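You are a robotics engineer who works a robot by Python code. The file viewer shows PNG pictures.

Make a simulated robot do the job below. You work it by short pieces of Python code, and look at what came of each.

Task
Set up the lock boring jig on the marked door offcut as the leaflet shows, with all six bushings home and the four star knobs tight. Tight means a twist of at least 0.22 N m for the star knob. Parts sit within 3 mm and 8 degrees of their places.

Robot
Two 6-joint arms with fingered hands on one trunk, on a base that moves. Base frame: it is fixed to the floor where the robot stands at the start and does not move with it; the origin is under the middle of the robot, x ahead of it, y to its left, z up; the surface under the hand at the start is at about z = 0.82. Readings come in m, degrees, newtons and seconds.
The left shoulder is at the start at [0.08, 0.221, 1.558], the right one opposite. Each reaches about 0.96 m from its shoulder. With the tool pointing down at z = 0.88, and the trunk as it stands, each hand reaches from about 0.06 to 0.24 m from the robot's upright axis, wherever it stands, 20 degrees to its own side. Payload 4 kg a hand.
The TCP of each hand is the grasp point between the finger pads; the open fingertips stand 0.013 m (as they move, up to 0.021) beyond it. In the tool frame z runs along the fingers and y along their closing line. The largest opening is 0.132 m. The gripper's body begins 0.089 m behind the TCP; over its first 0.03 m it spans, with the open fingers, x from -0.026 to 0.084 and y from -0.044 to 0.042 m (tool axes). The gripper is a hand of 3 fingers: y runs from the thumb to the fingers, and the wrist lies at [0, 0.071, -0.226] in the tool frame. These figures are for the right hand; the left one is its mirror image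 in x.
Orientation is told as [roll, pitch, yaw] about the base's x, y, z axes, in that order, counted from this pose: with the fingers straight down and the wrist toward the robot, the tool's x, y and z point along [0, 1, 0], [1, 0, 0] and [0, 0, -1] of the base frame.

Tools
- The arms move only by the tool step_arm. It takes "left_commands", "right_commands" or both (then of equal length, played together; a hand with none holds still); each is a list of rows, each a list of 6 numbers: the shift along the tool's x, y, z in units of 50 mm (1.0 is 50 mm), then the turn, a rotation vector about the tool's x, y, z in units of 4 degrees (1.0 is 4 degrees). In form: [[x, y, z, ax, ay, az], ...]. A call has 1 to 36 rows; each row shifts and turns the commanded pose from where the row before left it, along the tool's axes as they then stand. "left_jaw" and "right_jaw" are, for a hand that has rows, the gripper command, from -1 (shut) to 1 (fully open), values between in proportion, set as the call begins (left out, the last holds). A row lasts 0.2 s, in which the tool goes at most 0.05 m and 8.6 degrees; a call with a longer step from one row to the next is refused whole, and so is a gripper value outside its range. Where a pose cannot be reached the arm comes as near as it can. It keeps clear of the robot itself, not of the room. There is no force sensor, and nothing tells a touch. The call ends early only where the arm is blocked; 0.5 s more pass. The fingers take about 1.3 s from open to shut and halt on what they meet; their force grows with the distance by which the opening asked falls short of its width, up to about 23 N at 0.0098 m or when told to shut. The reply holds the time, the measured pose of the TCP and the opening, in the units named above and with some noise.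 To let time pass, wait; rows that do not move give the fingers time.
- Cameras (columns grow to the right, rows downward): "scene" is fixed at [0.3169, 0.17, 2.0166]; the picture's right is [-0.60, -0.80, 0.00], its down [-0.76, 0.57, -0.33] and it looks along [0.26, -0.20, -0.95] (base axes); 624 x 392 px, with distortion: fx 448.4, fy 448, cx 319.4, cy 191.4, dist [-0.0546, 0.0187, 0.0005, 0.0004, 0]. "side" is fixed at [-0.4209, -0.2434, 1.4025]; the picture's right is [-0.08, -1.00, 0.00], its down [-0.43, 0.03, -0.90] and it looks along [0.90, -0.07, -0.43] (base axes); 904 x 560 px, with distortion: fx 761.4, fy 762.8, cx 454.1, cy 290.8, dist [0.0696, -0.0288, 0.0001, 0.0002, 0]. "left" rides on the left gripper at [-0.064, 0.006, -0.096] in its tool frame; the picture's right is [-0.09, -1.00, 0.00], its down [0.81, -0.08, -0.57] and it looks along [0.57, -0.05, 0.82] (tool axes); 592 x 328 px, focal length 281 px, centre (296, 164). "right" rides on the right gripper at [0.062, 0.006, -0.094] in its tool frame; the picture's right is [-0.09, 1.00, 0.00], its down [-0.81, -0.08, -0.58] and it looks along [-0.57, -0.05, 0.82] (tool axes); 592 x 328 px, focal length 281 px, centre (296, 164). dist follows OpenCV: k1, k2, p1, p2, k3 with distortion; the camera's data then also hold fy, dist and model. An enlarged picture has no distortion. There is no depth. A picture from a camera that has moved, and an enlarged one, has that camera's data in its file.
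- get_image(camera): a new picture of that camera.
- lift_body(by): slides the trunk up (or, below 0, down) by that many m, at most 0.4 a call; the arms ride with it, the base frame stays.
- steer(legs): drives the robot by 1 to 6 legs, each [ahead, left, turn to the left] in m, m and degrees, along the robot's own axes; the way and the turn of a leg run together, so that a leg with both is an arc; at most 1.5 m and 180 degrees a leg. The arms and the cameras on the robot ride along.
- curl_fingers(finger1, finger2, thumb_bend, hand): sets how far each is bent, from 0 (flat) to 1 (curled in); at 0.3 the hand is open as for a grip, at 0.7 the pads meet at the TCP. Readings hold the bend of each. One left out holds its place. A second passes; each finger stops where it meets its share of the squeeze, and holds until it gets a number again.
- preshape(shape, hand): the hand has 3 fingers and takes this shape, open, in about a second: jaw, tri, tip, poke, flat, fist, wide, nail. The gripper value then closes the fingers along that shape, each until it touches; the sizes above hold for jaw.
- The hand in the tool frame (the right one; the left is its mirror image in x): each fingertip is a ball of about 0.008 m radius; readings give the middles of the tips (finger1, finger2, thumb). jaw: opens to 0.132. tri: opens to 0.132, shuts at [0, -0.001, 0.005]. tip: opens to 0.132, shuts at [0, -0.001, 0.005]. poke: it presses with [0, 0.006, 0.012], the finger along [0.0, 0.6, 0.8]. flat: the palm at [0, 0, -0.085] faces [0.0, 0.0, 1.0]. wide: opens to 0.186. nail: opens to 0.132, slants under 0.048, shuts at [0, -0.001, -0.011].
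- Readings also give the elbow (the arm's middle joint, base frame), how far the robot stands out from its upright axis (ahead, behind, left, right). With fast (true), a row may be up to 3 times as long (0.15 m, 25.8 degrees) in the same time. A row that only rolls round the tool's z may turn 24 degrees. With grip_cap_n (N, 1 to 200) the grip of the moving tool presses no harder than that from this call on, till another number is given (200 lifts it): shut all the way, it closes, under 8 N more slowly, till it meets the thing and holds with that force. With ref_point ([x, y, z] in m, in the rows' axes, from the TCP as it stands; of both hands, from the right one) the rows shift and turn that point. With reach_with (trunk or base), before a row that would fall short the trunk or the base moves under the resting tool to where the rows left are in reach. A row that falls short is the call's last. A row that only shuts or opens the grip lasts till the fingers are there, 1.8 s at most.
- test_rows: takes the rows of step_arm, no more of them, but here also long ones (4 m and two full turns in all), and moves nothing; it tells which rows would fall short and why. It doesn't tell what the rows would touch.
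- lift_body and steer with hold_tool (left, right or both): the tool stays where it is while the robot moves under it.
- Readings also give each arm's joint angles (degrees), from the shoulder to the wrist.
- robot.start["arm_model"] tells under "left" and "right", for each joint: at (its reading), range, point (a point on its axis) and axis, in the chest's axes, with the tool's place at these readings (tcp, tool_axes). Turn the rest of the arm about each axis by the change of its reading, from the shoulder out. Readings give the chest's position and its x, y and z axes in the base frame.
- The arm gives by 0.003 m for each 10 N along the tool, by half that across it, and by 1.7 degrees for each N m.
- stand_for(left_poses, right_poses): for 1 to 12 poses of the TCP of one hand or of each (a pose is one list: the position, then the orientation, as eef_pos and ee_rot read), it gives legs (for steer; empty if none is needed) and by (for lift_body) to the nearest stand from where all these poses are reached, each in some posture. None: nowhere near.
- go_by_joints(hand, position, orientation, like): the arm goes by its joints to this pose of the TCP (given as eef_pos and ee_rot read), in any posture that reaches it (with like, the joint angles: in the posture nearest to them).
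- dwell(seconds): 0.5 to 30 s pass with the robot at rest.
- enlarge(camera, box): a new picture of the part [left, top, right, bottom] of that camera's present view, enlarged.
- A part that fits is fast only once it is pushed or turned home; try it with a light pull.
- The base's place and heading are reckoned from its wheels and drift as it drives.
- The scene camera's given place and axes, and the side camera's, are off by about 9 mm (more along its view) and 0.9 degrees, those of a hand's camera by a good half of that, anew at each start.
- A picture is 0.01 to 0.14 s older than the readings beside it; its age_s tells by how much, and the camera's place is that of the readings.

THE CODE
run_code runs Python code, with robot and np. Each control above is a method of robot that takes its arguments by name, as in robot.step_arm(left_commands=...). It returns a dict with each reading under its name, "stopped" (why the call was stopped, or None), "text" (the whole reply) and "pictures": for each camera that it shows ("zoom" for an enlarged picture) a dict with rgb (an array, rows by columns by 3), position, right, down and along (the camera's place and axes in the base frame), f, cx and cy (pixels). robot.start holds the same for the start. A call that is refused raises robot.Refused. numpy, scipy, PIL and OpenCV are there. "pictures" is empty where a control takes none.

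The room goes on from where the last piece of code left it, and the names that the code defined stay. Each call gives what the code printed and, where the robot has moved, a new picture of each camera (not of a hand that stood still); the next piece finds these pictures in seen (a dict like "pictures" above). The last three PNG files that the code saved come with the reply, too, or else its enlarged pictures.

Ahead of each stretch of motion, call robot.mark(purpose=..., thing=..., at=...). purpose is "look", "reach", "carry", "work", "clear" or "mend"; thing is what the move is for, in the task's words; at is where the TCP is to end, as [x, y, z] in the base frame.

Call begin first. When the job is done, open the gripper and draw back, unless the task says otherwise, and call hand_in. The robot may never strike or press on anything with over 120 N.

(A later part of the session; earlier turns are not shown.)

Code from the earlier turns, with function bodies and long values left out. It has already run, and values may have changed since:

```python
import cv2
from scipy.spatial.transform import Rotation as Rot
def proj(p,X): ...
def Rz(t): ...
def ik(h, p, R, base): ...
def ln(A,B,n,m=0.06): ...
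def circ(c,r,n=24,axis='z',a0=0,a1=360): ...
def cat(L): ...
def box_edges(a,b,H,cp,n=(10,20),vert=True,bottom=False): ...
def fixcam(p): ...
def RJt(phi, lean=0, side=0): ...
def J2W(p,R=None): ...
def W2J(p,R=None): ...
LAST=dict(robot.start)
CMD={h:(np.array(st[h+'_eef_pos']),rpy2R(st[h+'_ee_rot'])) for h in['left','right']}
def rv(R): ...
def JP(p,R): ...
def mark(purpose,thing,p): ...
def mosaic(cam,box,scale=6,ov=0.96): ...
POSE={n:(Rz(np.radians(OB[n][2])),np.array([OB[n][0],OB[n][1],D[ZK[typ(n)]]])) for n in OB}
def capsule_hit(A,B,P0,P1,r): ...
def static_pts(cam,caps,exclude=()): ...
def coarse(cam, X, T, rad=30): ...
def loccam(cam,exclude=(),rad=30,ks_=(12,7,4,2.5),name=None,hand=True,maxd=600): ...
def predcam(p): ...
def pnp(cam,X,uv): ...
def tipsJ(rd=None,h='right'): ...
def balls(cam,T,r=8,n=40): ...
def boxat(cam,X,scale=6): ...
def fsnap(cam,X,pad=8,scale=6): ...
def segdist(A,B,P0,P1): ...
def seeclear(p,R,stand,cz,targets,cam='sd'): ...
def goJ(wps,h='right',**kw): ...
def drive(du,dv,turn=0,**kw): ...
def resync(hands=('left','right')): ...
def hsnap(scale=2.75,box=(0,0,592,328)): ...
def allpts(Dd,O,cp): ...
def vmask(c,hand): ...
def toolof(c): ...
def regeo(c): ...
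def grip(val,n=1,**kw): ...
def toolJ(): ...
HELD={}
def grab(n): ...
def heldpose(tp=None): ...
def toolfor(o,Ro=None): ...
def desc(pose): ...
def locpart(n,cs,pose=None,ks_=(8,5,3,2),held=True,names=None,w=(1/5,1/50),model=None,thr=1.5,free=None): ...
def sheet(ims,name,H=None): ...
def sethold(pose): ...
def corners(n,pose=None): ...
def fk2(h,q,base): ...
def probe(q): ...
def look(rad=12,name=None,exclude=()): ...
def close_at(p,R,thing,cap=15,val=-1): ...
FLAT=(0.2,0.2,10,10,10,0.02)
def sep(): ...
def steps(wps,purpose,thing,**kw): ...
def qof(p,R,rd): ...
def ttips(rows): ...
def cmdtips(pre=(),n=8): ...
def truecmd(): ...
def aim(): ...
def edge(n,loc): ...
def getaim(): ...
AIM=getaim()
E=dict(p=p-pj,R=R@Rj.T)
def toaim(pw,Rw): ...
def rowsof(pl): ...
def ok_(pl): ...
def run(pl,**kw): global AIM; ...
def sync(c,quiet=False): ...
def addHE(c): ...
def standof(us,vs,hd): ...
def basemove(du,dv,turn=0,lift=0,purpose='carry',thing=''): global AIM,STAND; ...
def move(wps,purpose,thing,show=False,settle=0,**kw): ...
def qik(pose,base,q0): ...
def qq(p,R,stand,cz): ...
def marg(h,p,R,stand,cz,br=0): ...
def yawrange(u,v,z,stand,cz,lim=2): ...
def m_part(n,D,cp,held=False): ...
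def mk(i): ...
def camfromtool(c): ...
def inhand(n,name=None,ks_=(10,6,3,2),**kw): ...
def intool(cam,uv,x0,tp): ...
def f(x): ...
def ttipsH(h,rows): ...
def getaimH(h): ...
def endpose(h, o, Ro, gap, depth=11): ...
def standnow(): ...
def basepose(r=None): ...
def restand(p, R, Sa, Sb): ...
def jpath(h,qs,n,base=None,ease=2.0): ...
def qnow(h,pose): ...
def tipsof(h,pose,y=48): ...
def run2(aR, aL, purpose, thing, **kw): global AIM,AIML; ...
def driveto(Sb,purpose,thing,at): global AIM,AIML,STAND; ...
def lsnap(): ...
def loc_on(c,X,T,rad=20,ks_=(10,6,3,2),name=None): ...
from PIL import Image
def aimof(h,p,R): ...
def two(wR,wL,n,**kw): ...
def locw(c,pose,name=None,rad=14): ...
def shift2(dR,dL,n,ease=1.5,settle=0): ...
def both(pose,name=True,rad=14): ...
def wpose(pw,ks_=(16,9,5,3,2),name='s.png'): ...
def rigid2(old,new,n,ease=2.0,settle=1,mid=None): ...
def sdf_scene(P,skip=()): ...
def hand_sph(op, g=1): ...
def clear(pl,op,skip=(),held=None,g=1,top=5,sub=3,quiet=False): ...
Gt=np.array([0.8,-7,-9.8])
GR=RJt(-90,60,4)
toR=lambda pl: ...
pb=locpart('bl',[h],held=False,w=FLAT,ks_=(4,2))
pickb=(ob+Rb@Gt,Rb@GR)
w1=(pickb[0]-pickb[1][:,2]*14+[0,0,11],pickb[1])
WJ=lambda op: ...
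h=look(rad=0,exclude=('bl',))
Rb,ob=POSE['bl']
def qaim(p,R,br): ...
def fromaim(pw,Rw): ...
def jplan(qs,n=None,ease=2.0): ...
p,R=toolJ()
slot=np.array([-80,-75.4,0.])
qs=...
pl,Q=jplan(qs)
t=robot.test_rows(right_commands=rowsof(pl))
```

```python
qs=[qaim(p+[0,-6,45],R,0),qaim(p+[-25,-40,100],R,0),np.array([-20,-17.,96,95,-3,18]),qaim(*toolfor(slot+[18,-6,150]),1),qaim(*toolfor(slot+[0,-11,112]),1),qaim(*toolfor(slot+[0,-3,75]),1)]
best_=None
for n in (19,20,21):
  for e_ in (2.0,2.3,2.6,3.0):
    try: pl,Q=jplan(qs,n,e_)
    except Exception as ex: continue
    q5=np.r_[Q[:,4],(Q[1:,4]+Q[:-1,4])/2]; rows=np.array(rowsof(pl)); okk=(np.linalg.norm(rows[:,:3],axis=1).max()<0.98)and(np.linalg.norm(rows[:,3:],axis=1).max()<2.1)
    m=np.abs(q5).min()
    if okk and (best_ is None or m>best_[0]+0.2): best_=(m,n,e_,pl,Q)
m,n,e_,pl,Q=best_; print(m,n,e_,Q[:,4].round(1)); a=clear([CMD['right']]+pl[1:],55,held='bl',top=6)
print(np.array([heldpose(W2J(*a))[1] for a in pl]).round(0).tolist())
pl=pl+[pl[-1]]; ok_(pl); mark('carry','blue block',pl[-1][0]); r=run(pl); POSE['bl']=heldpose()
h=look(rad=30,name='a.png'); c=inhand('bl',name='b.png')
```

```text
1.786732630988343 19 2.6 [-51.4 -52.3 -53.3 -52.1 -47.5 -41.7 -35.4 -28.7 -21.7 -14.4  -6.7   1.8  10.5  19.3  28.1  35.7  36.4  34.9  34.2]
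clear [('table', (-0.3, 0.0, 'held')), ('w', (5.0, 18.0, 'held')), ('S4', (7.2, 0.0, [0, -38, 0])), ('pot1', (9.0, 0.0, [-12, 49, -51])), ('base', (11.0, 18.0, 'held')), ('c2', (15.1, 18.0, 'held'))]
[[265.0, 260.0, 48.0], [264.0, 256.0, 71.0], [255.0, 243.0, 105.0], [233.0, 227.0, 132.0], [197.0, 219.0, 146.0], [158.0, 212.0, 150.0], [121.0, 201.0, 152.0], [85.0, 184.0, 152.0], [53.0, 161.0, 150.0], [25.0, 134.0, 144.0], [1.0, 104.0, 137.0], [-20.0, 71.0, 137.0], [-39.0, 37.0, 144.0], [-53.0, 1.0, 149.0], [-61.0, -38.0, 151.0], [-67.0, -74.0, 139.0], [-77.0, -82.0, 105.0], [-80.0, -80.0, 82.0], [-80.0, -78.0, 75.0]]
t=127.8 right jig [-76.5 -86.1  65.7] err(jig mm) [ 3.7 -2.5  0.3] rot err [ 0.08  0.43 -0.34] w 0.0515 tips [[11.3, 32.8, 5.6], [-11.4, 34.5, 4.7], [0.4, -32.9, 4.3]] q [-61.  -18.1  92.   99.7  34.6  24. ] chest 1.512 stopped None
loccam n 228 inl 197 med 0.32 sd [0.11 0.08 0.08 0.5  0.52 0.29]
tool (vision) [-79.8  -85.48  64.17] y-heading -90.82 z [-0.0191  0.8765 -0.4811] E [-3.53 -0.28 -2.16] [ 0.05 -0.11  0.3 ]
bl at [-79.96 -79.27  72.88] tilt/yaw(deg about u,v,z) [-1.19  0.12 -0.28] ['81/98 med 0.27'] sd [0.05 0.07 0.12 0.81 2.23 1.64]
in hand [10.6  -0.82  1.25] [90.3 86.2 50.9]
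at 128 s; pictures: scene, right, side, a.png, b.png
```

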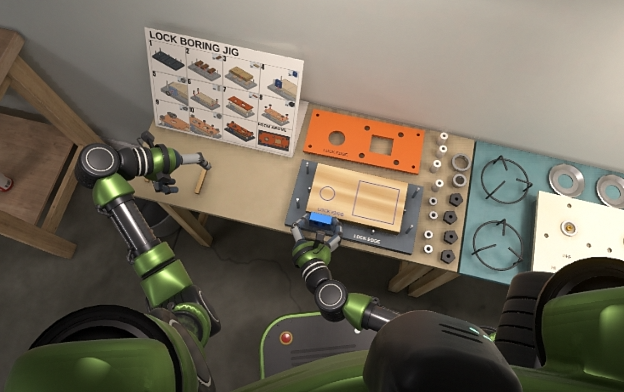

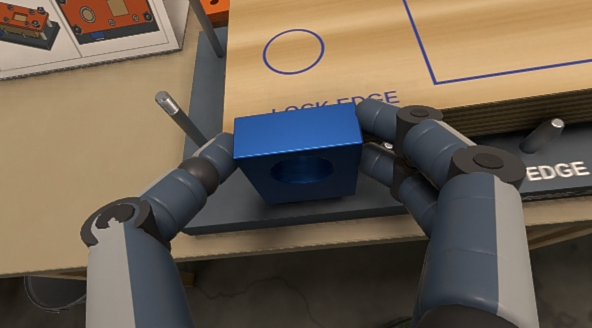

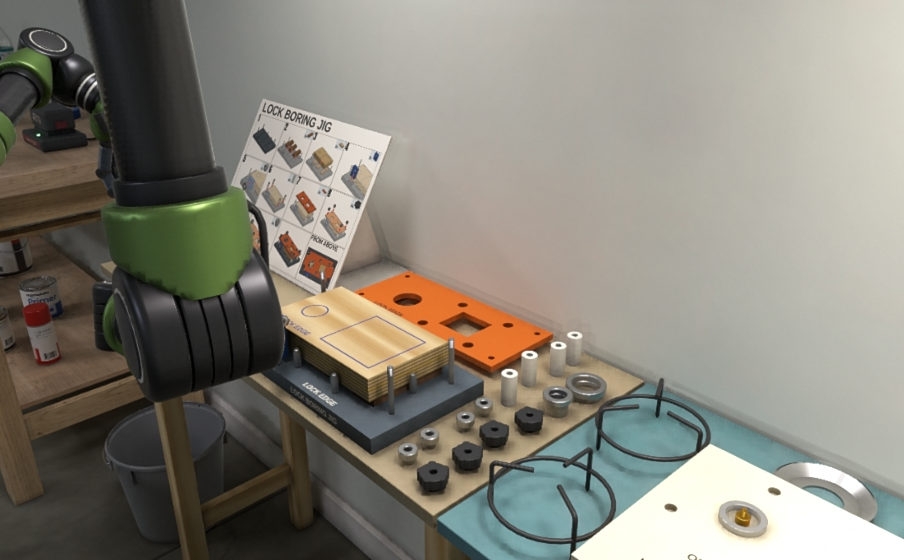

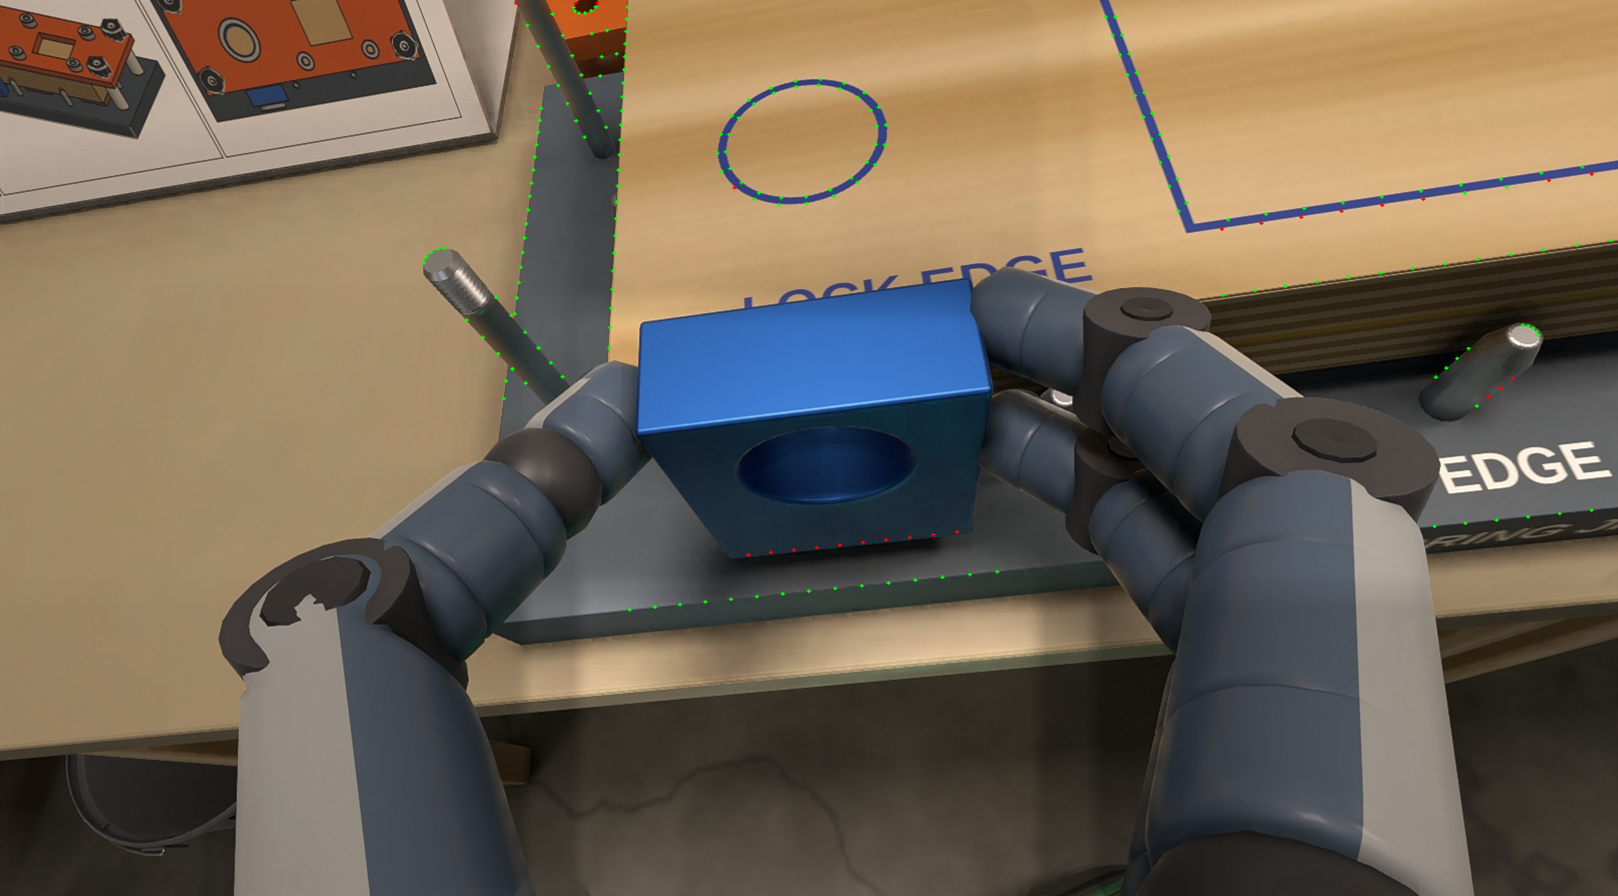

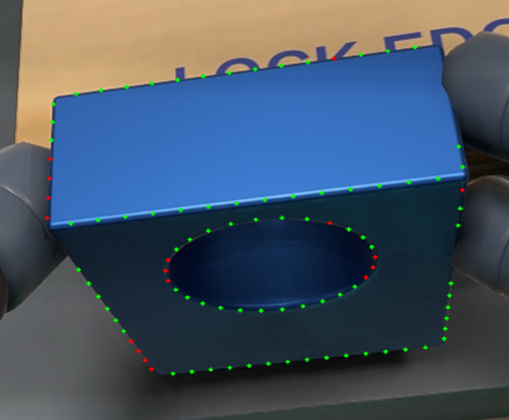

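```python
_old4=m_part
def m_part(n,D,cp,held=False):
    if n=='bl':
        Hh=63.6; L=box_edges(D['blw'],D['blt'],Hh,cp,(14,7),vert=False,bottom=held)
        a,b=D['blw']+0.3,D['blt']+0.3; c=[(-a/2,-b/2),(a/2,-b/2),(a/2,b/2),(-a/2,b/2)]; vis=[cp[1]<-b/2,cp[0]>a/2,cp[1]>b/2,cp[0]<-a/2]
        L+=[ln((*c[i],0),(*c[i],-Hh),12) for i in range(4) if vis[i] or vis[i-1]]
        if vis[0]: L.append(circ((0,-b/2,D['blhz']),D['blhr'],28,'y'))
        return cat(L)
    return _old4(n,D,cp,held)
t=fsnap('scene',corners('bl'),pad=25,scale=6)
pb=locpart('bl',[c],ks_=(4,2)); pb2=locpart('bl',[c,t],pb,ks_=(4,2),names='b.png')
print('bottom centre',edge('bl',[0,0,-63.6]),pb[1]+pb[0]@[0,0,-63.6],pb2[1]+pb2[0]@[0,0,-63.6])
pw_=locpart('w',[h],ks_=(4,2),held=False)
```

```text
bl at [-79.85 -79.02  72.5 ] tilt/yaw(deg about u,v,z) [-0.74  0.2  -0.22] ['63/96 med 0.20'] sd [0.05 0.07 0.11 0.78 1.87 1.44]
bl at [-79.66 -79.15  72.67] tilt/yaw(deg about u,v,z) [-0.69  0.36 -0.12] ['64/95 med 0.32', '64/71 med 0.20'] sd [0.06 0.05 0.09 0.71 2.14 1.52]
bottom centre [-80.0942 -80.5982   9.2988] [-80.0745 -79.8471   8.9064] [-80.0608 -79.9154   9.0771]
w at [ 0.31  7.64 47.34] tilt/yaw(deg about u,v,z) [-0.14  0.02  0.34] ['104/270 med 0.24'] sd [0.03 0.07 0.09 1.58 1.23 0.85]
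at 128 s; pictures: b.png
```

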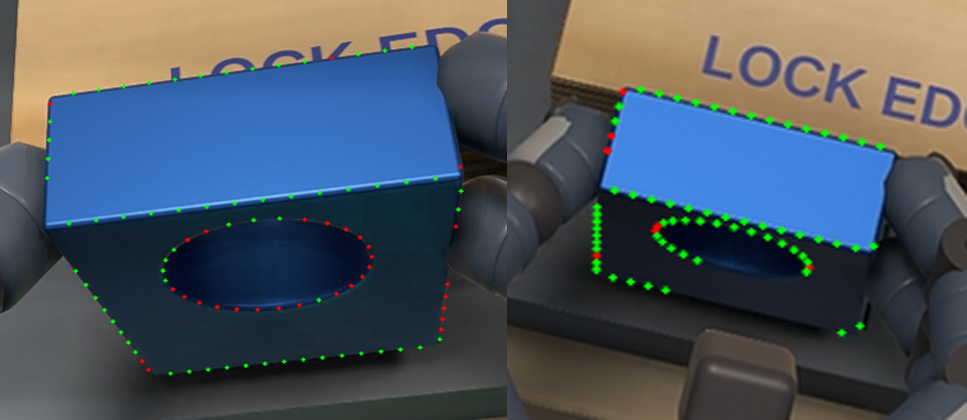

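```python
sethold(pb2); POSE['w']=(Rz(np.radians(0.35)),np.array([0.29,7.5,47.4]))
slot=np.array([-80,-75.15,0.])
move([toolfor(slot+[0,0,66.8])],'carry','blue block',n=3,settle=1)
h=look(rad=8); t=fsnap('scene',corners('bl'),pad=25,scale=6); pb2=locpart('bl',[h,t],ks_=(5,3,2),names='b.png'); print('bottom',pb2[1]+pb2[0]@[0,0,-63.6])
```

```text
in hand [10.49 -0.51  1.46] [90.8 86.6 50.9]
t=128.8 right jig [-77.2 -80.4  58.2] err(jig mm) [ 2.9  1.  -0.1] rot err [-0.17  0.09 -0.4 ] w 0.0515 tips [[11.3, 32.8, 5.6], [-11.4, 34.5, 4.7], [0.4, -32.9, 4.3]] q [-60.1 -17.6  90.2  97.7  33.8  25.4] chest 1.512 stopped None
loccam n 221 inl 202 med 0.3 sd [0.11 0.08 0.08 0.52 0.51 0.29]
tool (vision) [-78.96 -80.8   57.97] y-heading -90.74 z [-0.0165  0.8811 -0.4726] E [-2.42  0.3  -2.41] [-0.08 -0.14  0.22]
bl at [-78.66 -74.65  66.72] tilt/yaw(deg about u,v,z) [-0.11  0.22  0.13] ['73/95 med 0.29', '65/71 med 0.20'] sd [0.07 0.06 0.1  0.76 2.22 1.43]
bottom [-78.8984 -74.7684   3.117 ]
at 129 s; pictures: scene, right, side, b.png
```

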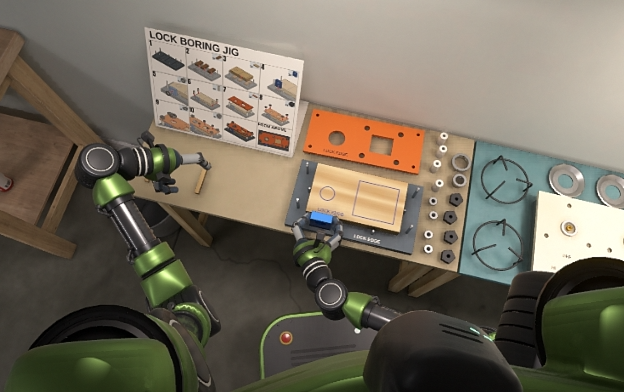

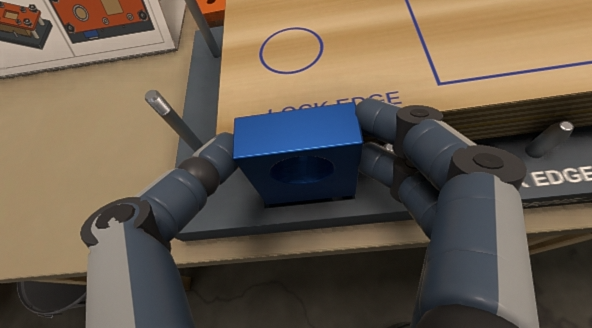

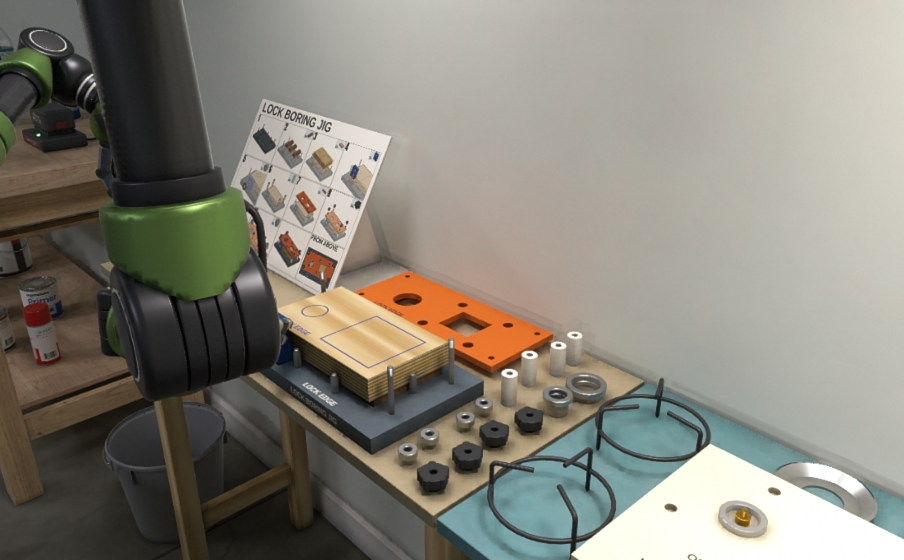

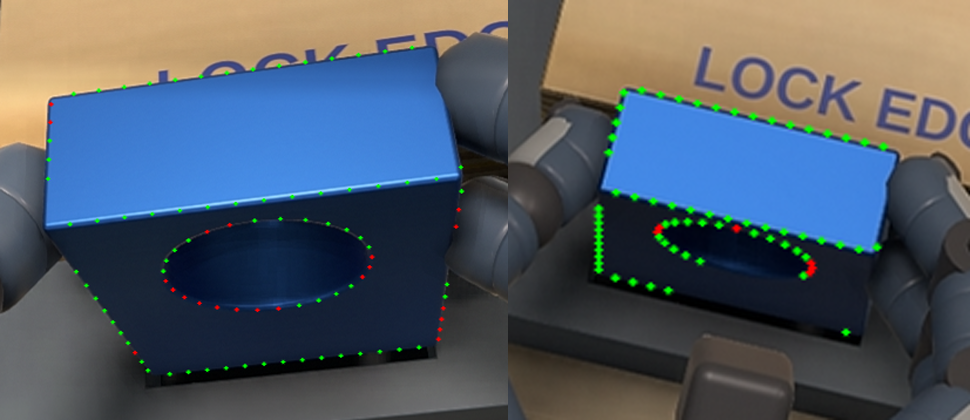

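```python
sethold(pb2); p,R=toolJ()
steps([(p+[-1.5,-0.4,-0.3],R),(p+[-1.5,-0.4,-1.5],R),(p+[-1.5,-0.4,-4],R),(p+[-1.4,-0.5,-7.5],R)],'carry','blue block')
h=look(rad=8); t=fsnap('scene',corners('bl'),pad=25,scale=6); pb2=locpart('bl',[h,t],ks_=(8,5,3,2),names='b.png',held=False); print('bottom',pb2[1]+pb2[0]@[0,0,-63.6])
```

```text
in hand [10.61 -0.29  1.28] [90.9 86.7 51.2]
t=130.1 right jig [-78.3 -81.7  55.4] err(jig mm) [ 2.  -0.4  4.9] rot err [ 0.36  0.42 -0.44] w 0.0514 tips [[12.0, 34.5, 5.6], [-11.4, 34.5, 4.7], [0.4, -32.9, 4.3]] q [-60.3 -17.   88.8  96.2  33.9  27.2] chest 1.5118 stopped None
loccam n 217 inl 185 med 0.31 sd [0.12 0.1  0.1  0.7  0.53 0.29]
tool (vision) [-80.83 -81.11  53.96] y-heading -90.8 z [-0.0171  0.8828 -0.4695] E [-2.89  0.48  1.08] [0.12 0.06 0.16]
bl at [-80.35 -74.77  63.04] tilt/yaw(deg about u,v,z) [-0.55  0.93  0.03] ['58/83 med 0.48', '69/73 med 0.29'] sd [0.07 0.05 0.09 1.99 2.14 1.68]
bottom [-81.3828 -75.3783  -0.5469]
at 130 s; pictures: scene, right, side, b.png
```

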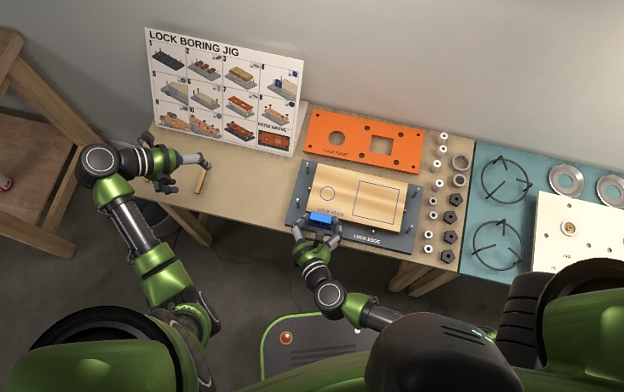

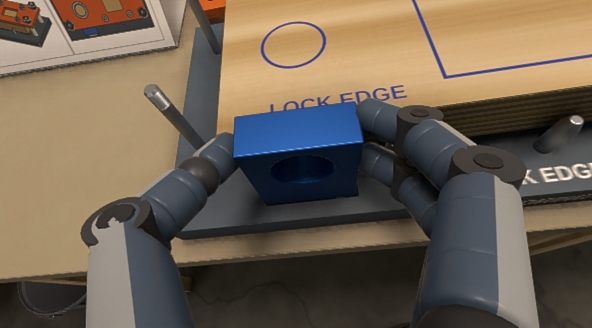

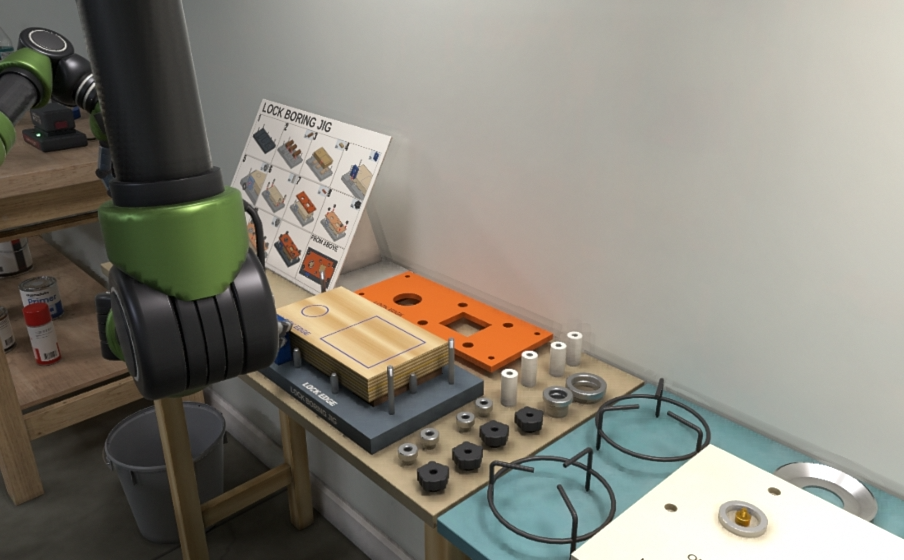

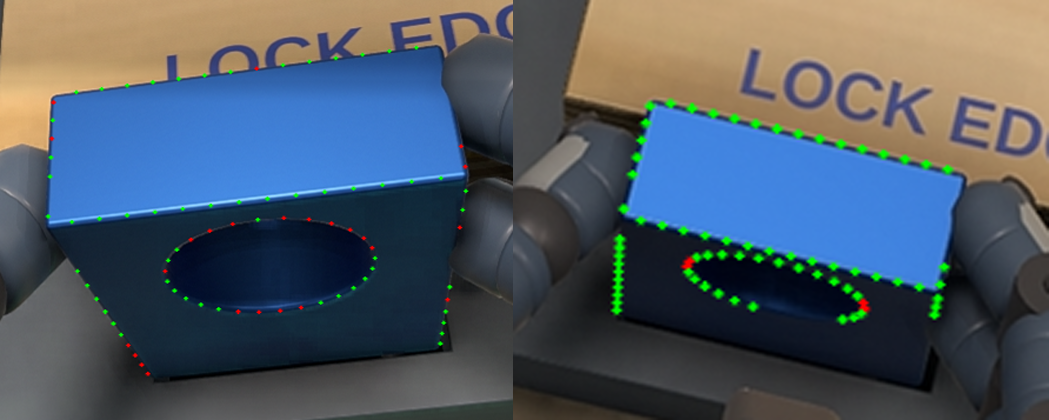

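```python
p,R=toolJ()
steps([(p+[0.5,0,2.5],R),(p+[1.2,0,3.0],R),(p+[1.4,0,2.0],R),(p+[1.4,0,-1],R)],'mend','blue block')
h=look(rad=8); t=fsnap('scene',corners('bl'),pad=25,scale=6); pb2=locpart('bl',[h,t],ks_=(8,5,3,2),names='b.png',held=False); print('bottom',pb2[1]+pb2[0]@[0,0,-63.6])
```

```text
t=131.3 right jig [-76.4 -80.3  52.1] err(jig mm) [ 3.   0.8 -0.9] rot err [-0.04  0.02 -0.27] w 0.0514 tips [[12.0, 34.5, 5.6], [-11.4, 34.5, 4.7], [0.4, -32.9, 4.3]] q [-60.1 -17.2  88.6  95.9  33.7  27.5] chest 1.512 stopped None
loccam n 208 inl 185 med 0.28 sd [0.09 0.08 0.07 0.54 0.42 0.3 ]
tool (vision) [-79.2  -80.82  51.43] y-heading -90.72 z [-0.0169  0.8809 -0.473 ] E [-2.66  0.77 -0.44] [-0.11 -0.13  0.24]
bl at [-78.82 -74.64  60.22] tilt/yaw(deg about u,v,z) [-0.36  0.61  0.21] ['58/83 med 0.42', '64/71 med 0.37'] sd [0.05 0.06 0.1  1.88 2.26 1.91]
bottom [-79.495  -75.0458  -3.3764]
at 131 s; pictures: scene, side, b.png
```

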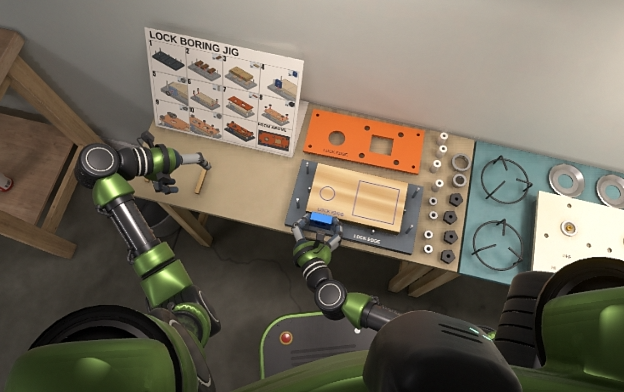

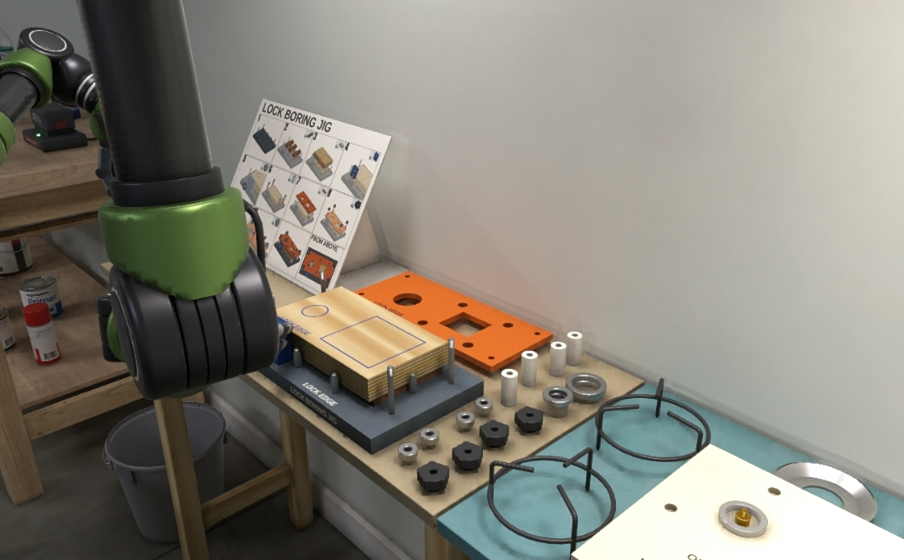

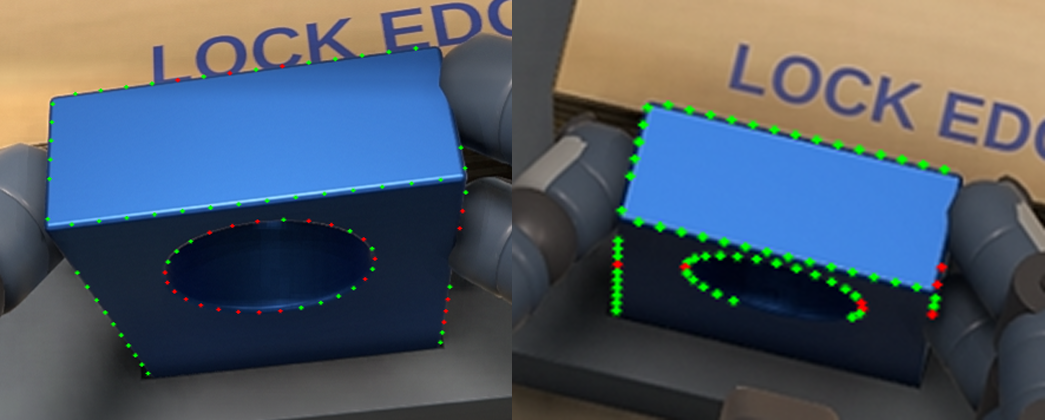

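```python
sethold(pb2); p,R=toolJ()
move([(p+[-0.6,-0.9,-13.5],R)],'carry','blue block',n=4,settle=1)
h=look(rad=8); t=fsnap('scene',corners('bl'),pad=25,scale=6); pb2=locpart('bl',[h,t],ks_=(8,5,3,2),names='b.png',held=False); print('bottom',pb2[1]+pb2[0]@[0,0,-63.6])
```

```text
in hand [10.67 -0.22  1.28] [90.8 86.7 51.7]
t=132.4 right jig [-78.1 -82.8  42.2] err(jig mm) [ 1.7 -1.1  4.2] rot err [ 0.49  0.1  -0.47] w 0.0514 tips [[11.8, 32.8, 4.7], [-11.4, 34.5, 4.7], [-0.3, -33.9, 4.1]] q [-60.6 -16.   85.4  92.8  34.1  31.1] chest 1.5118 stopped None
loccam n 208 inl 169 med 0.28 sd [0.1  0.06 0.06 0.46 0.41 0.34]
tool (vision) [-80.44 -82.14  40.54] y-heading -90.78 z [-0.0155  0.8838 -0.4676] E [-3.3   0.36  2.16] [ 0.24 -0.14  0.16]
bl at [-80.16 -76.07  50.13] tilt/yaw(deg about u,v,z) [0.34 0.34 0.14] ['50/80 med 0.34', '46/69 med 0.39'] sd [0.04 0.06 0.11 2.22 2.03 1.6 ]
bottom [-80.5434 -75.6929 -13.4685]
at 132 s; pictures: scene, right, side, b.png
```

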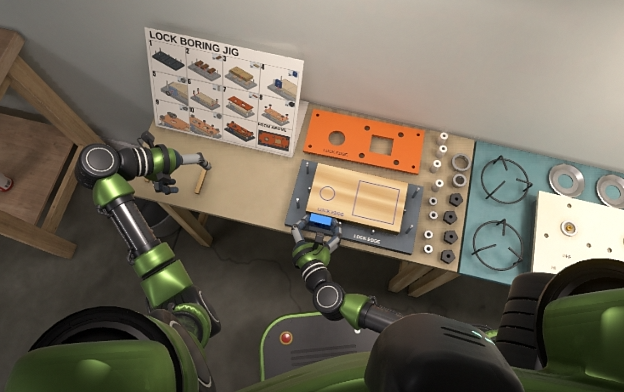

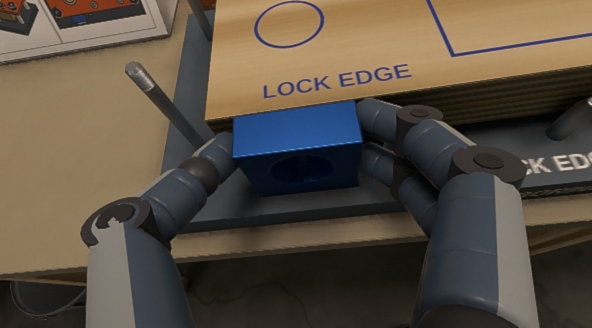

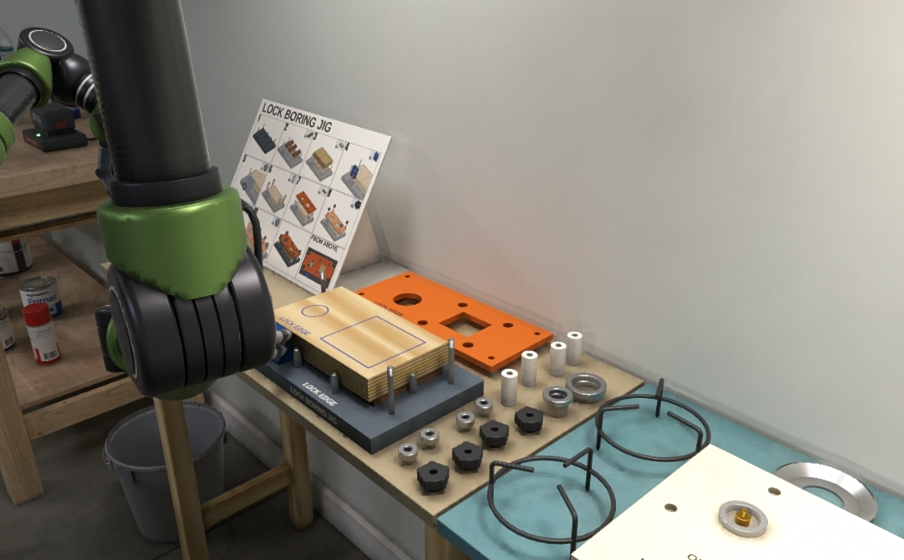

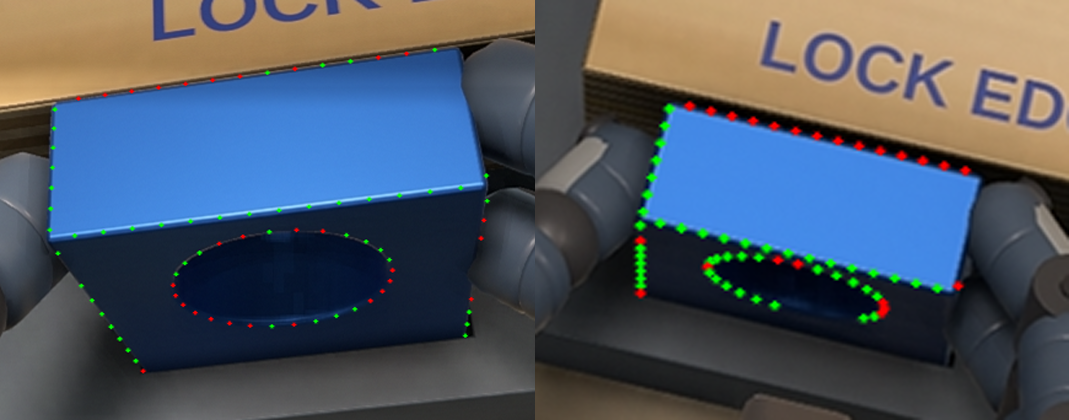

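```python
POSE['bl']=pb2
t=mosaic('scene',[140,22,310,162],6); 
# rectify the leaflet
t=fixcam(t)
us=np.linspace(-635,-197,1750); ss=np.linspace(310,-5,1260)
U,S_=np.meshgrid(us,ss); a=np.arctan(0.56); P=np.c_[U.ravel(),105+S_.ravel()*np.sin(a),-23+S_.ravel()*np.cos(a)]
uv=proj(t,P).reshape(*U.shape,2).astype(np.float32); im=cv2.remap(t['rgb'],uv[...,0],uv[...,1],cv2.INTER_CUBIC); Image.fromarray(im).save('lf.png')
print(robot.start['text'][:1500])
```

```text
time: 0.0
left_eef_pos: [0.5631, -0.0731, 0.9869]
left_ee_rot: [0.1, 0.0, 0.0]
left_width: 0.1318
left_shape: jaw
left_bend: [0.3, 0.3, 0.3]
left_fingertips: [[-0.0119, 0.0747, 0.0049], [0.0123, 0.074, 0.0053], [0.0005, -0.0751, 0.0042]]
left_joint angles: [-27.9, 46.7, 0.0, 30.1, 18.9, -112.1, 29.4]
left_elbow: [0.3439, 0.0811, 1.3291]
right_eef_pos: [0.2142, -0.6248, 0.9397]
right_ee_rot: [0.1, 0.1, 0.0]
right_width: 0.1321
right_shape: jaw
right_bend: [0.3, 0.3, 0.3]
right_fingertips: [[0.012, 0.0738, 0.0047], [-0.0116, 0.0741, 0.0053], [0.0001, -0.0755, 0.0035]]
right_joint angles: [63.2, 10.8, 0.0, 80.8, -37.1, -108.1, -69.8]
right_elbow: [0.1269, -0.3166, 1.1955]
trunk travel left (down, up): [-0.811, 0.029]
robot x, y, heading: [0.0063, -0.0015, 0.1]
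stands out: [0.699, 0.29, 0.315, 0.675]
chest position: [0.0035, -0.0026, 1.5574]
chest axes: [[1.0, 0.0, -0.0023], [0.0, 1.0, 0.0018], [0.0023, -0.0018, 1.0]]
at 132 s; pictures: lf.png
```

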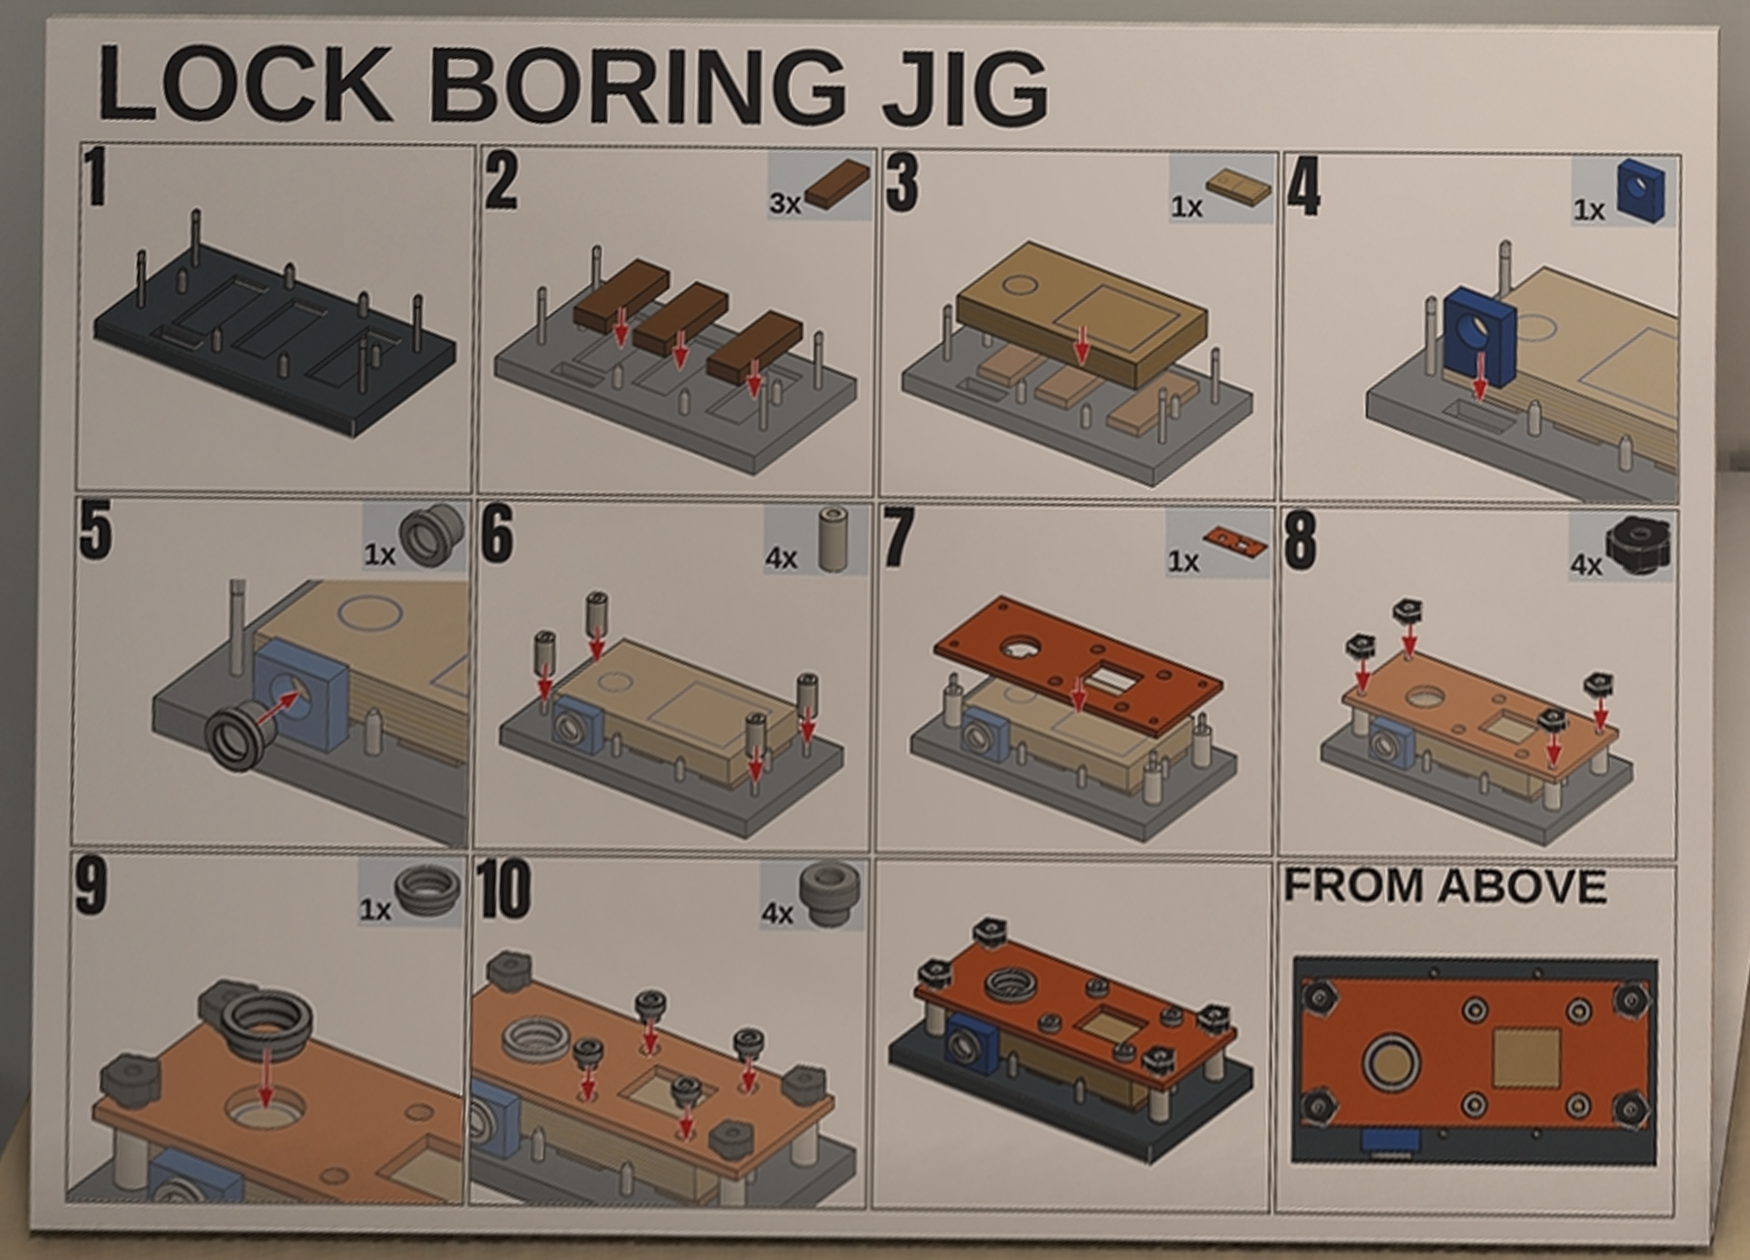

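```python
HELD.clear(); p,R=toolJ()
mark('clear','blue block',J2W(p-R[:,2]*30))
pl=[JP(p+[0,-0.3,2.0],R),JP(p+[0,-1.5,3.5],R),JP(p+[0,0,3.5]-R[:,2]*12,R),JP(p+[0,0,3.5]-R[:,2]*28,R),JP(p+[0,0,3.5]-R[:,2]*36,R)]
clear(pl[1:],66); ok_(pl); r=run(pl,right_jaw=WJ(66))
h=look(rad=12,exclude=('bl',)); t=fsnap('scene',corners('bl'),pad=25,scale=6); pb2=locpart('bl',[h,t],ks_=(5,3,2),names='b.png',held=False); POSE['bl']=pb2
```

```text
clear [('w', (4.3, 0.0, [12, 41, 5])), ('bl', (4.3, 0.0, [-12, 41, 5])), ('pins', (6.8, 0.0, [-12, 41, 5])), ('base', (20.7, 0.0, [-12, 41, 5])), ('stud2', (32.1, 0.0, [0, -42, 4]))]
t=133.7 right jig [ -77.9 -113.    56.9] err(jig mm) [ 1.9  0.9 -4. ] rot err [-0.36  0.23 -0.26] w 0.0651 tips [[11.8, 41.4, 5.1], [-11.7, 40.7, 5.3], [-0.2, -41.5, 4.3]] q [-67.9 -18.   90.3  98.2  41.1  27.6] chest 1.512 stopped None
loccam n 211 inl 176 med 0.27 sd [0.13 0.13 0.13 0.87 0.45 0.35]
tool (vision) [ -79.68 -112.87   56.69] y-heading -90.73 z [-0.0171  0.8809 -0.4729] E [-3.09  1.44 -2.03] [-0.1  -0.09  0.23]
bl at [-80.16 -75.08  49.96] tilt/yaw(deg about u,v,z) [-0.34  0.22  0.59] ['65/90 med 0.22', '68/100 med 0.49'] sd [0.05 0.07 0.09 1.82 1.87 1.91]
at 134 s; pictures: scene, right, side, b.png
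```

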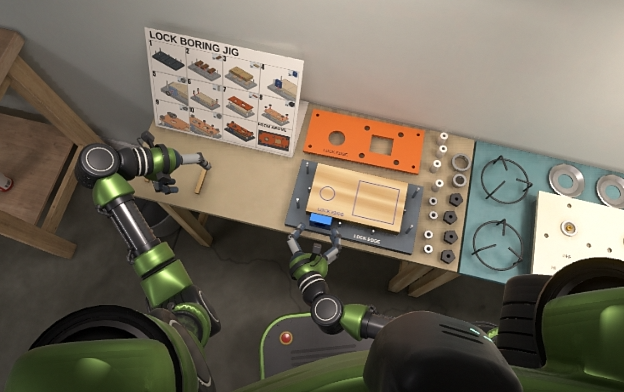

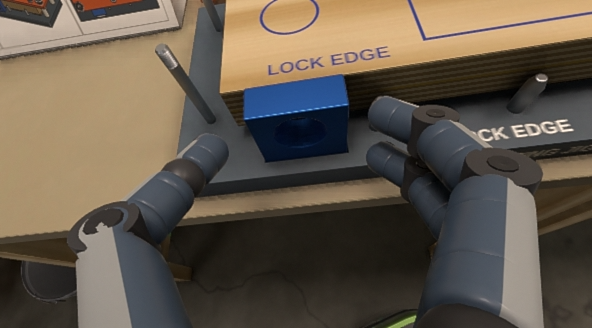

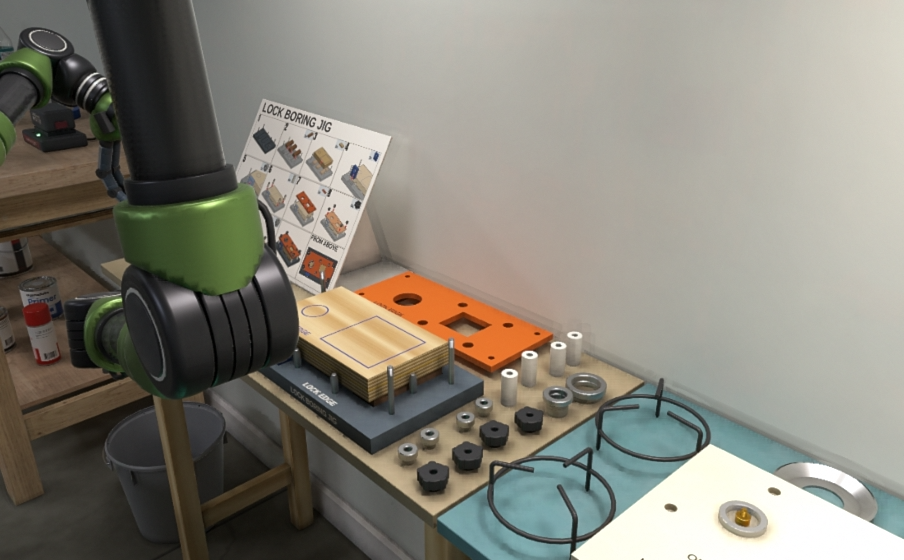

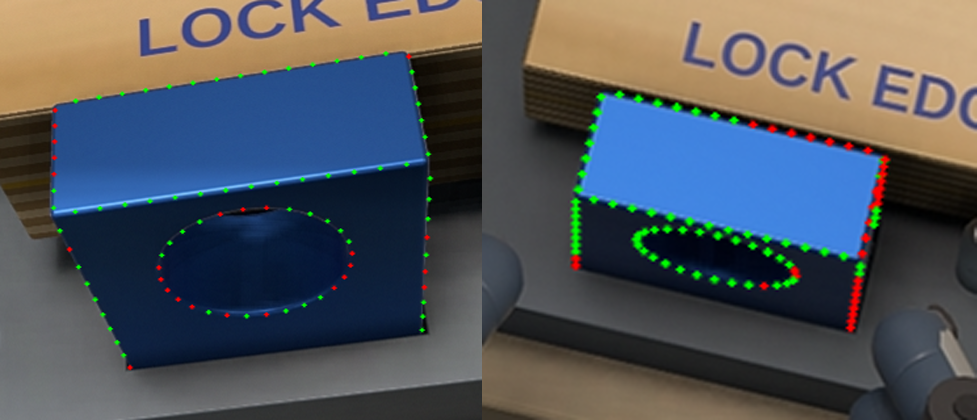

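```python
def bestrows(qs,extra=(0,1,2)):
    pl,Q=jplan(qs); n0=len(pl); best_=None
    for n in [n0+e for e in extra]:
      for e_ in (2.0,2.2,2.4,2.6,2.8,3.0):
        pl,Q=jplan(qs,n,e_); q5=np.r_[Q[:,4],(Q[1:,4]+Q[:-1,4])/2]; rows=np.array(rowsof(pl))
        okk=(np.linalg.norm(rows[:,:3],axis=1).max()<0.98)and(np.linalg.norm(rows[:,3:],axis=1).max()<2.1); m=np.abs(q5).min()
        if okk and (best_ is None or m>best_[0]+0.25): best_=(m,n,e_,pl,Q)
    print('min |q5|',round(best_[0],2),'rows',best_[1]); return best_[3],best_[4]
def showp(pl): print([W2J(*a)[0].round(0).astype(int).tolist() for a in pl])
om=POSE['mb'][1]; R90=RJt(-90)
hov=(om+[-1,0,45],R90); qh=qaim(*hov,0); print(qh)
p,R=toolJ()
qs=[qaim(p+[8,5,45],R,1),qaim(hov[0]+[-25,0,45],RJt(-88,8),0),qh]
pl,Q=bestrows(qs); print(Q.round(0)); showp(pl); clear([CMD['right']]+pl,60)
```

```text
[ 32.3701  15.7875  73.8277  39.3106 -98.1054  79.4883]
min |q5| 3.02 rows 20
[[-67. -19.  93. 100.  40.  25.]
 [-65. -20.  98. 103.  38.  20.]
 [-59. -19. 100. 102.  30.  21.]
 [-52. -17.  99.  97.  20.  26.]
 [-44. -14.  98.  92.   9.  31.]
 [-36. -12.  97.  86.  -3.  36.]
 [-27.  -9.  96.  80. -16.  43.]
 [-18.  -6.  95.  74. -29.  48.]
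 [-11.  -3.  94.  69. -40.  53.]
 [ -4.  -1.  93.  64. -49.  58.]
 [  1.   1.  92.  61. -57.  61.]
 [  6.   2.  92.  57. -64.  65.]
 [ 11.   4.  91.  54. -71.  68.]
 [ 15.   5.  91.  51. -77.  71.]
 [ 19.   6.  90.  48. -83.  73.]
 [ 23.   8.  90.  46. -89.  76.]
 [ 27.   9.  88.  43. -94.  78.]
 [ 30.  12.  84.  41. -98.  80.]
 [ 32.  15.  77.  40. -98.  80.]
 [ 32.  16.  74.  39. -98.  79.]]
[[-78, -111, 66], [-82, -103, 92], [-104, -79, 117], [-128, -49, 133], [-146, -15, 148], [-156, 23, 160], [-153, 64, 166], [-134, 100, 163], [-105, 129, 155], [-71, 149, 144], [-33, 163, 133], [6, 172, 123], [46, 176, 114], [87, 176, 107], [128, 172, 101], [168, 164, 97], [208, 154, 92], [246, 143, 79], [264, 140, 59], [269, 139, 51]]
clear [('pot1', (12.7, 20.0, [12, 38, 5])), ('bl', (16.5, 0.0, [12, 38, 5])), ('S1', (25.7, 20.0, [0, -39, 4])), ('S2', (30.2, 20.0, [0, -39, 4])), ('w', (35.8, 0.0, [12, 38, 5]))]
at 134 s; pictures: none, as the robot has not moved
```

```python
from scipy.optimize import minimize
def optmid(qa,qb,x0,zmin=105,vmax=170):
    base=basepose()
    def cost(x):
        qm=np.array([x[0],x[1],x[2],x[3],0,x[4]]); Q=np.r_[np.linspace(qa,qm,9),np.linspace(qm,qb,9)[1:]]; Ps=[fk2('right',q,base)[:2] for q in Q]; J=np.array([W2J(a[0]) for a in Ps])
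        c=sum(np.hypot(np.linalg.norm(b[0]-a[0])/0.045,np.degrees(np.linalg.norm(rv(a[1].T@b[1])))/7.8) for a,b in zip(Ps[:-1],Ps[1:]))
        c+=0.01*np.abs(np.diff(Q,axis=0)).sum()+0.02*(np.maximum(zmin-J[1:-1,2],0)**2).sum()+0.02*(np.maximum(J[:,1]-vmax,0)**2).sum()+0.1*(np.maximum(-23-Q[:,1],0)**2).sum()
        return c
    s=minimize(cost,x0,method='Nelder-Mead',options=dict(maxiter=900,xatol=0.3,fatol=0.01)); x=s.x; return np.array([x[0],x[1],x[2],x[3],0,x[4]])
qa=qaim(p+[14,2,42],R,1); qb=qaim(hov[0]+[-25,-8,45],RJt(-88,10),0)
qm=optmid(qa,qb,[-20,-18,100,85,30],zmin=100); print(qm)
pl,Q=bestrows([qa,qm,qb,qh]); print(Q.round(0)); showp(pl); clear([CMD['right']]+pl,60)
```

```text
[-30.8088 -22.7496 101.2821  88.7222   0.      31.9507]
min |q5| 3.84 rows 16
[[-67. -19.  92. 100.  40.  25.]
 [-65. -21.  97. 102.  39.  21.]
 [-56. -22. 101. 101.  29.  22.]
 [-42. -23. 101.  94.  13.  27.]
 [-28. -21. 101.  86.  -5.  35.]
 [-16. -16.  99.  78. -23.  43.]
 [ -6. -10.  97.  69. -40.  51.]
 [  3.  -6.  96.  63. -54.  58.]
 [  9.  -3.  95.  58. -64.  63.]
 [ 15.  -0.  94.  53. -73.  67.]
 [ 20.   2.  93.  49. -81.  71.]
 [ 25.   5.  93.  46. -88.  75.]
 [ 29.   8.  90.  43. -95.  78.]
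 [ 31.  11.  83.  40. -98.  79.]
 [ 32.  15.  76.  40. -98.  79.]
 [ 32.  16.  74.  39. -98.  79.]]
[[-77, -112, 64], [-71, -105, 86], [-69, -73, 106], [-61, -27, 113], [-55, 19, 118], [-63, 64, 127], [-43, 106, 124], [-5, 132, 115], [39, 147, 106], [85, 154, 99], [132, 153, 95], [179, 148, 93], [225, 140, 87], [255, 137, 72], [266, 139, 56], [269, 139, 51]]
clear [('pot1', (12.7, 16.0, [12, 38, 5])), ('bl', (16.5, 0.0, [12, 38, 5])), ('S1', (25.7, 16.0, [0, -39, 4])), ('S2', (30.2, 16.0, [0, -39, 4])), ('w', (33.2, 2.7, [-12, 38, 5]))]
at 134 s; pictures: none, as the robot has not moved
```

```python
pl,Q=bestrows([qa,qm,qb,qh],extra=(2,3)); a=clear([CMD['right']]+pl,60); ok_(pl); mark('reach','medium bushing',pl[-1][0]); r=run(pl,right_jaw=WJ(50))
h=look(rad=30,name='a.png')
s=fsnap('side',corners('mb'),pad=25,scale=6); Image.fromarray(s['rgb']).save('s.png')
```

```text
min |q5| 3.47 rows 18
clear [('pot1', (12.7, 18.0, [12, 38, 5])), ('bl', (16.5, 0.0, [12, 38, 5])), ('S1', (25.7, 18.0, [0, -39, 4])), ('S2', (30.2, 18.0, [0, -39, 4])), ('w', (33.1, 3.3, [-12, 38, 5]))]
t=138.4 right jig [272.3 139.   51.9] err(jig mm) [ 3.3 -0.2  1.1] rot err [ 0.4   0.1  -0.16] w 0.0503 tips [[11.7, 32.9, 4.9], [-12.2, 33.3, 5.6], [0.1, -34.4, 3.9]] q [ 32.5  15.   75.   39.4 -98.3  79.3] chest 1.5122 stopped None
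loccam n 388 inl 304 med 0.36 sd [0.08 0.06 0.1  0.35 0.42 0.22]
tool (vision) [269.28 139.06  51.89] y-heading -89.93 z [-0.0011  0.0074 -1.    ] E [-2.82  1.38 -0.88] [ 0.32 -0.03  0.3 ]
at 138 s; pictures: scene, right, side, a.png, s.png
```

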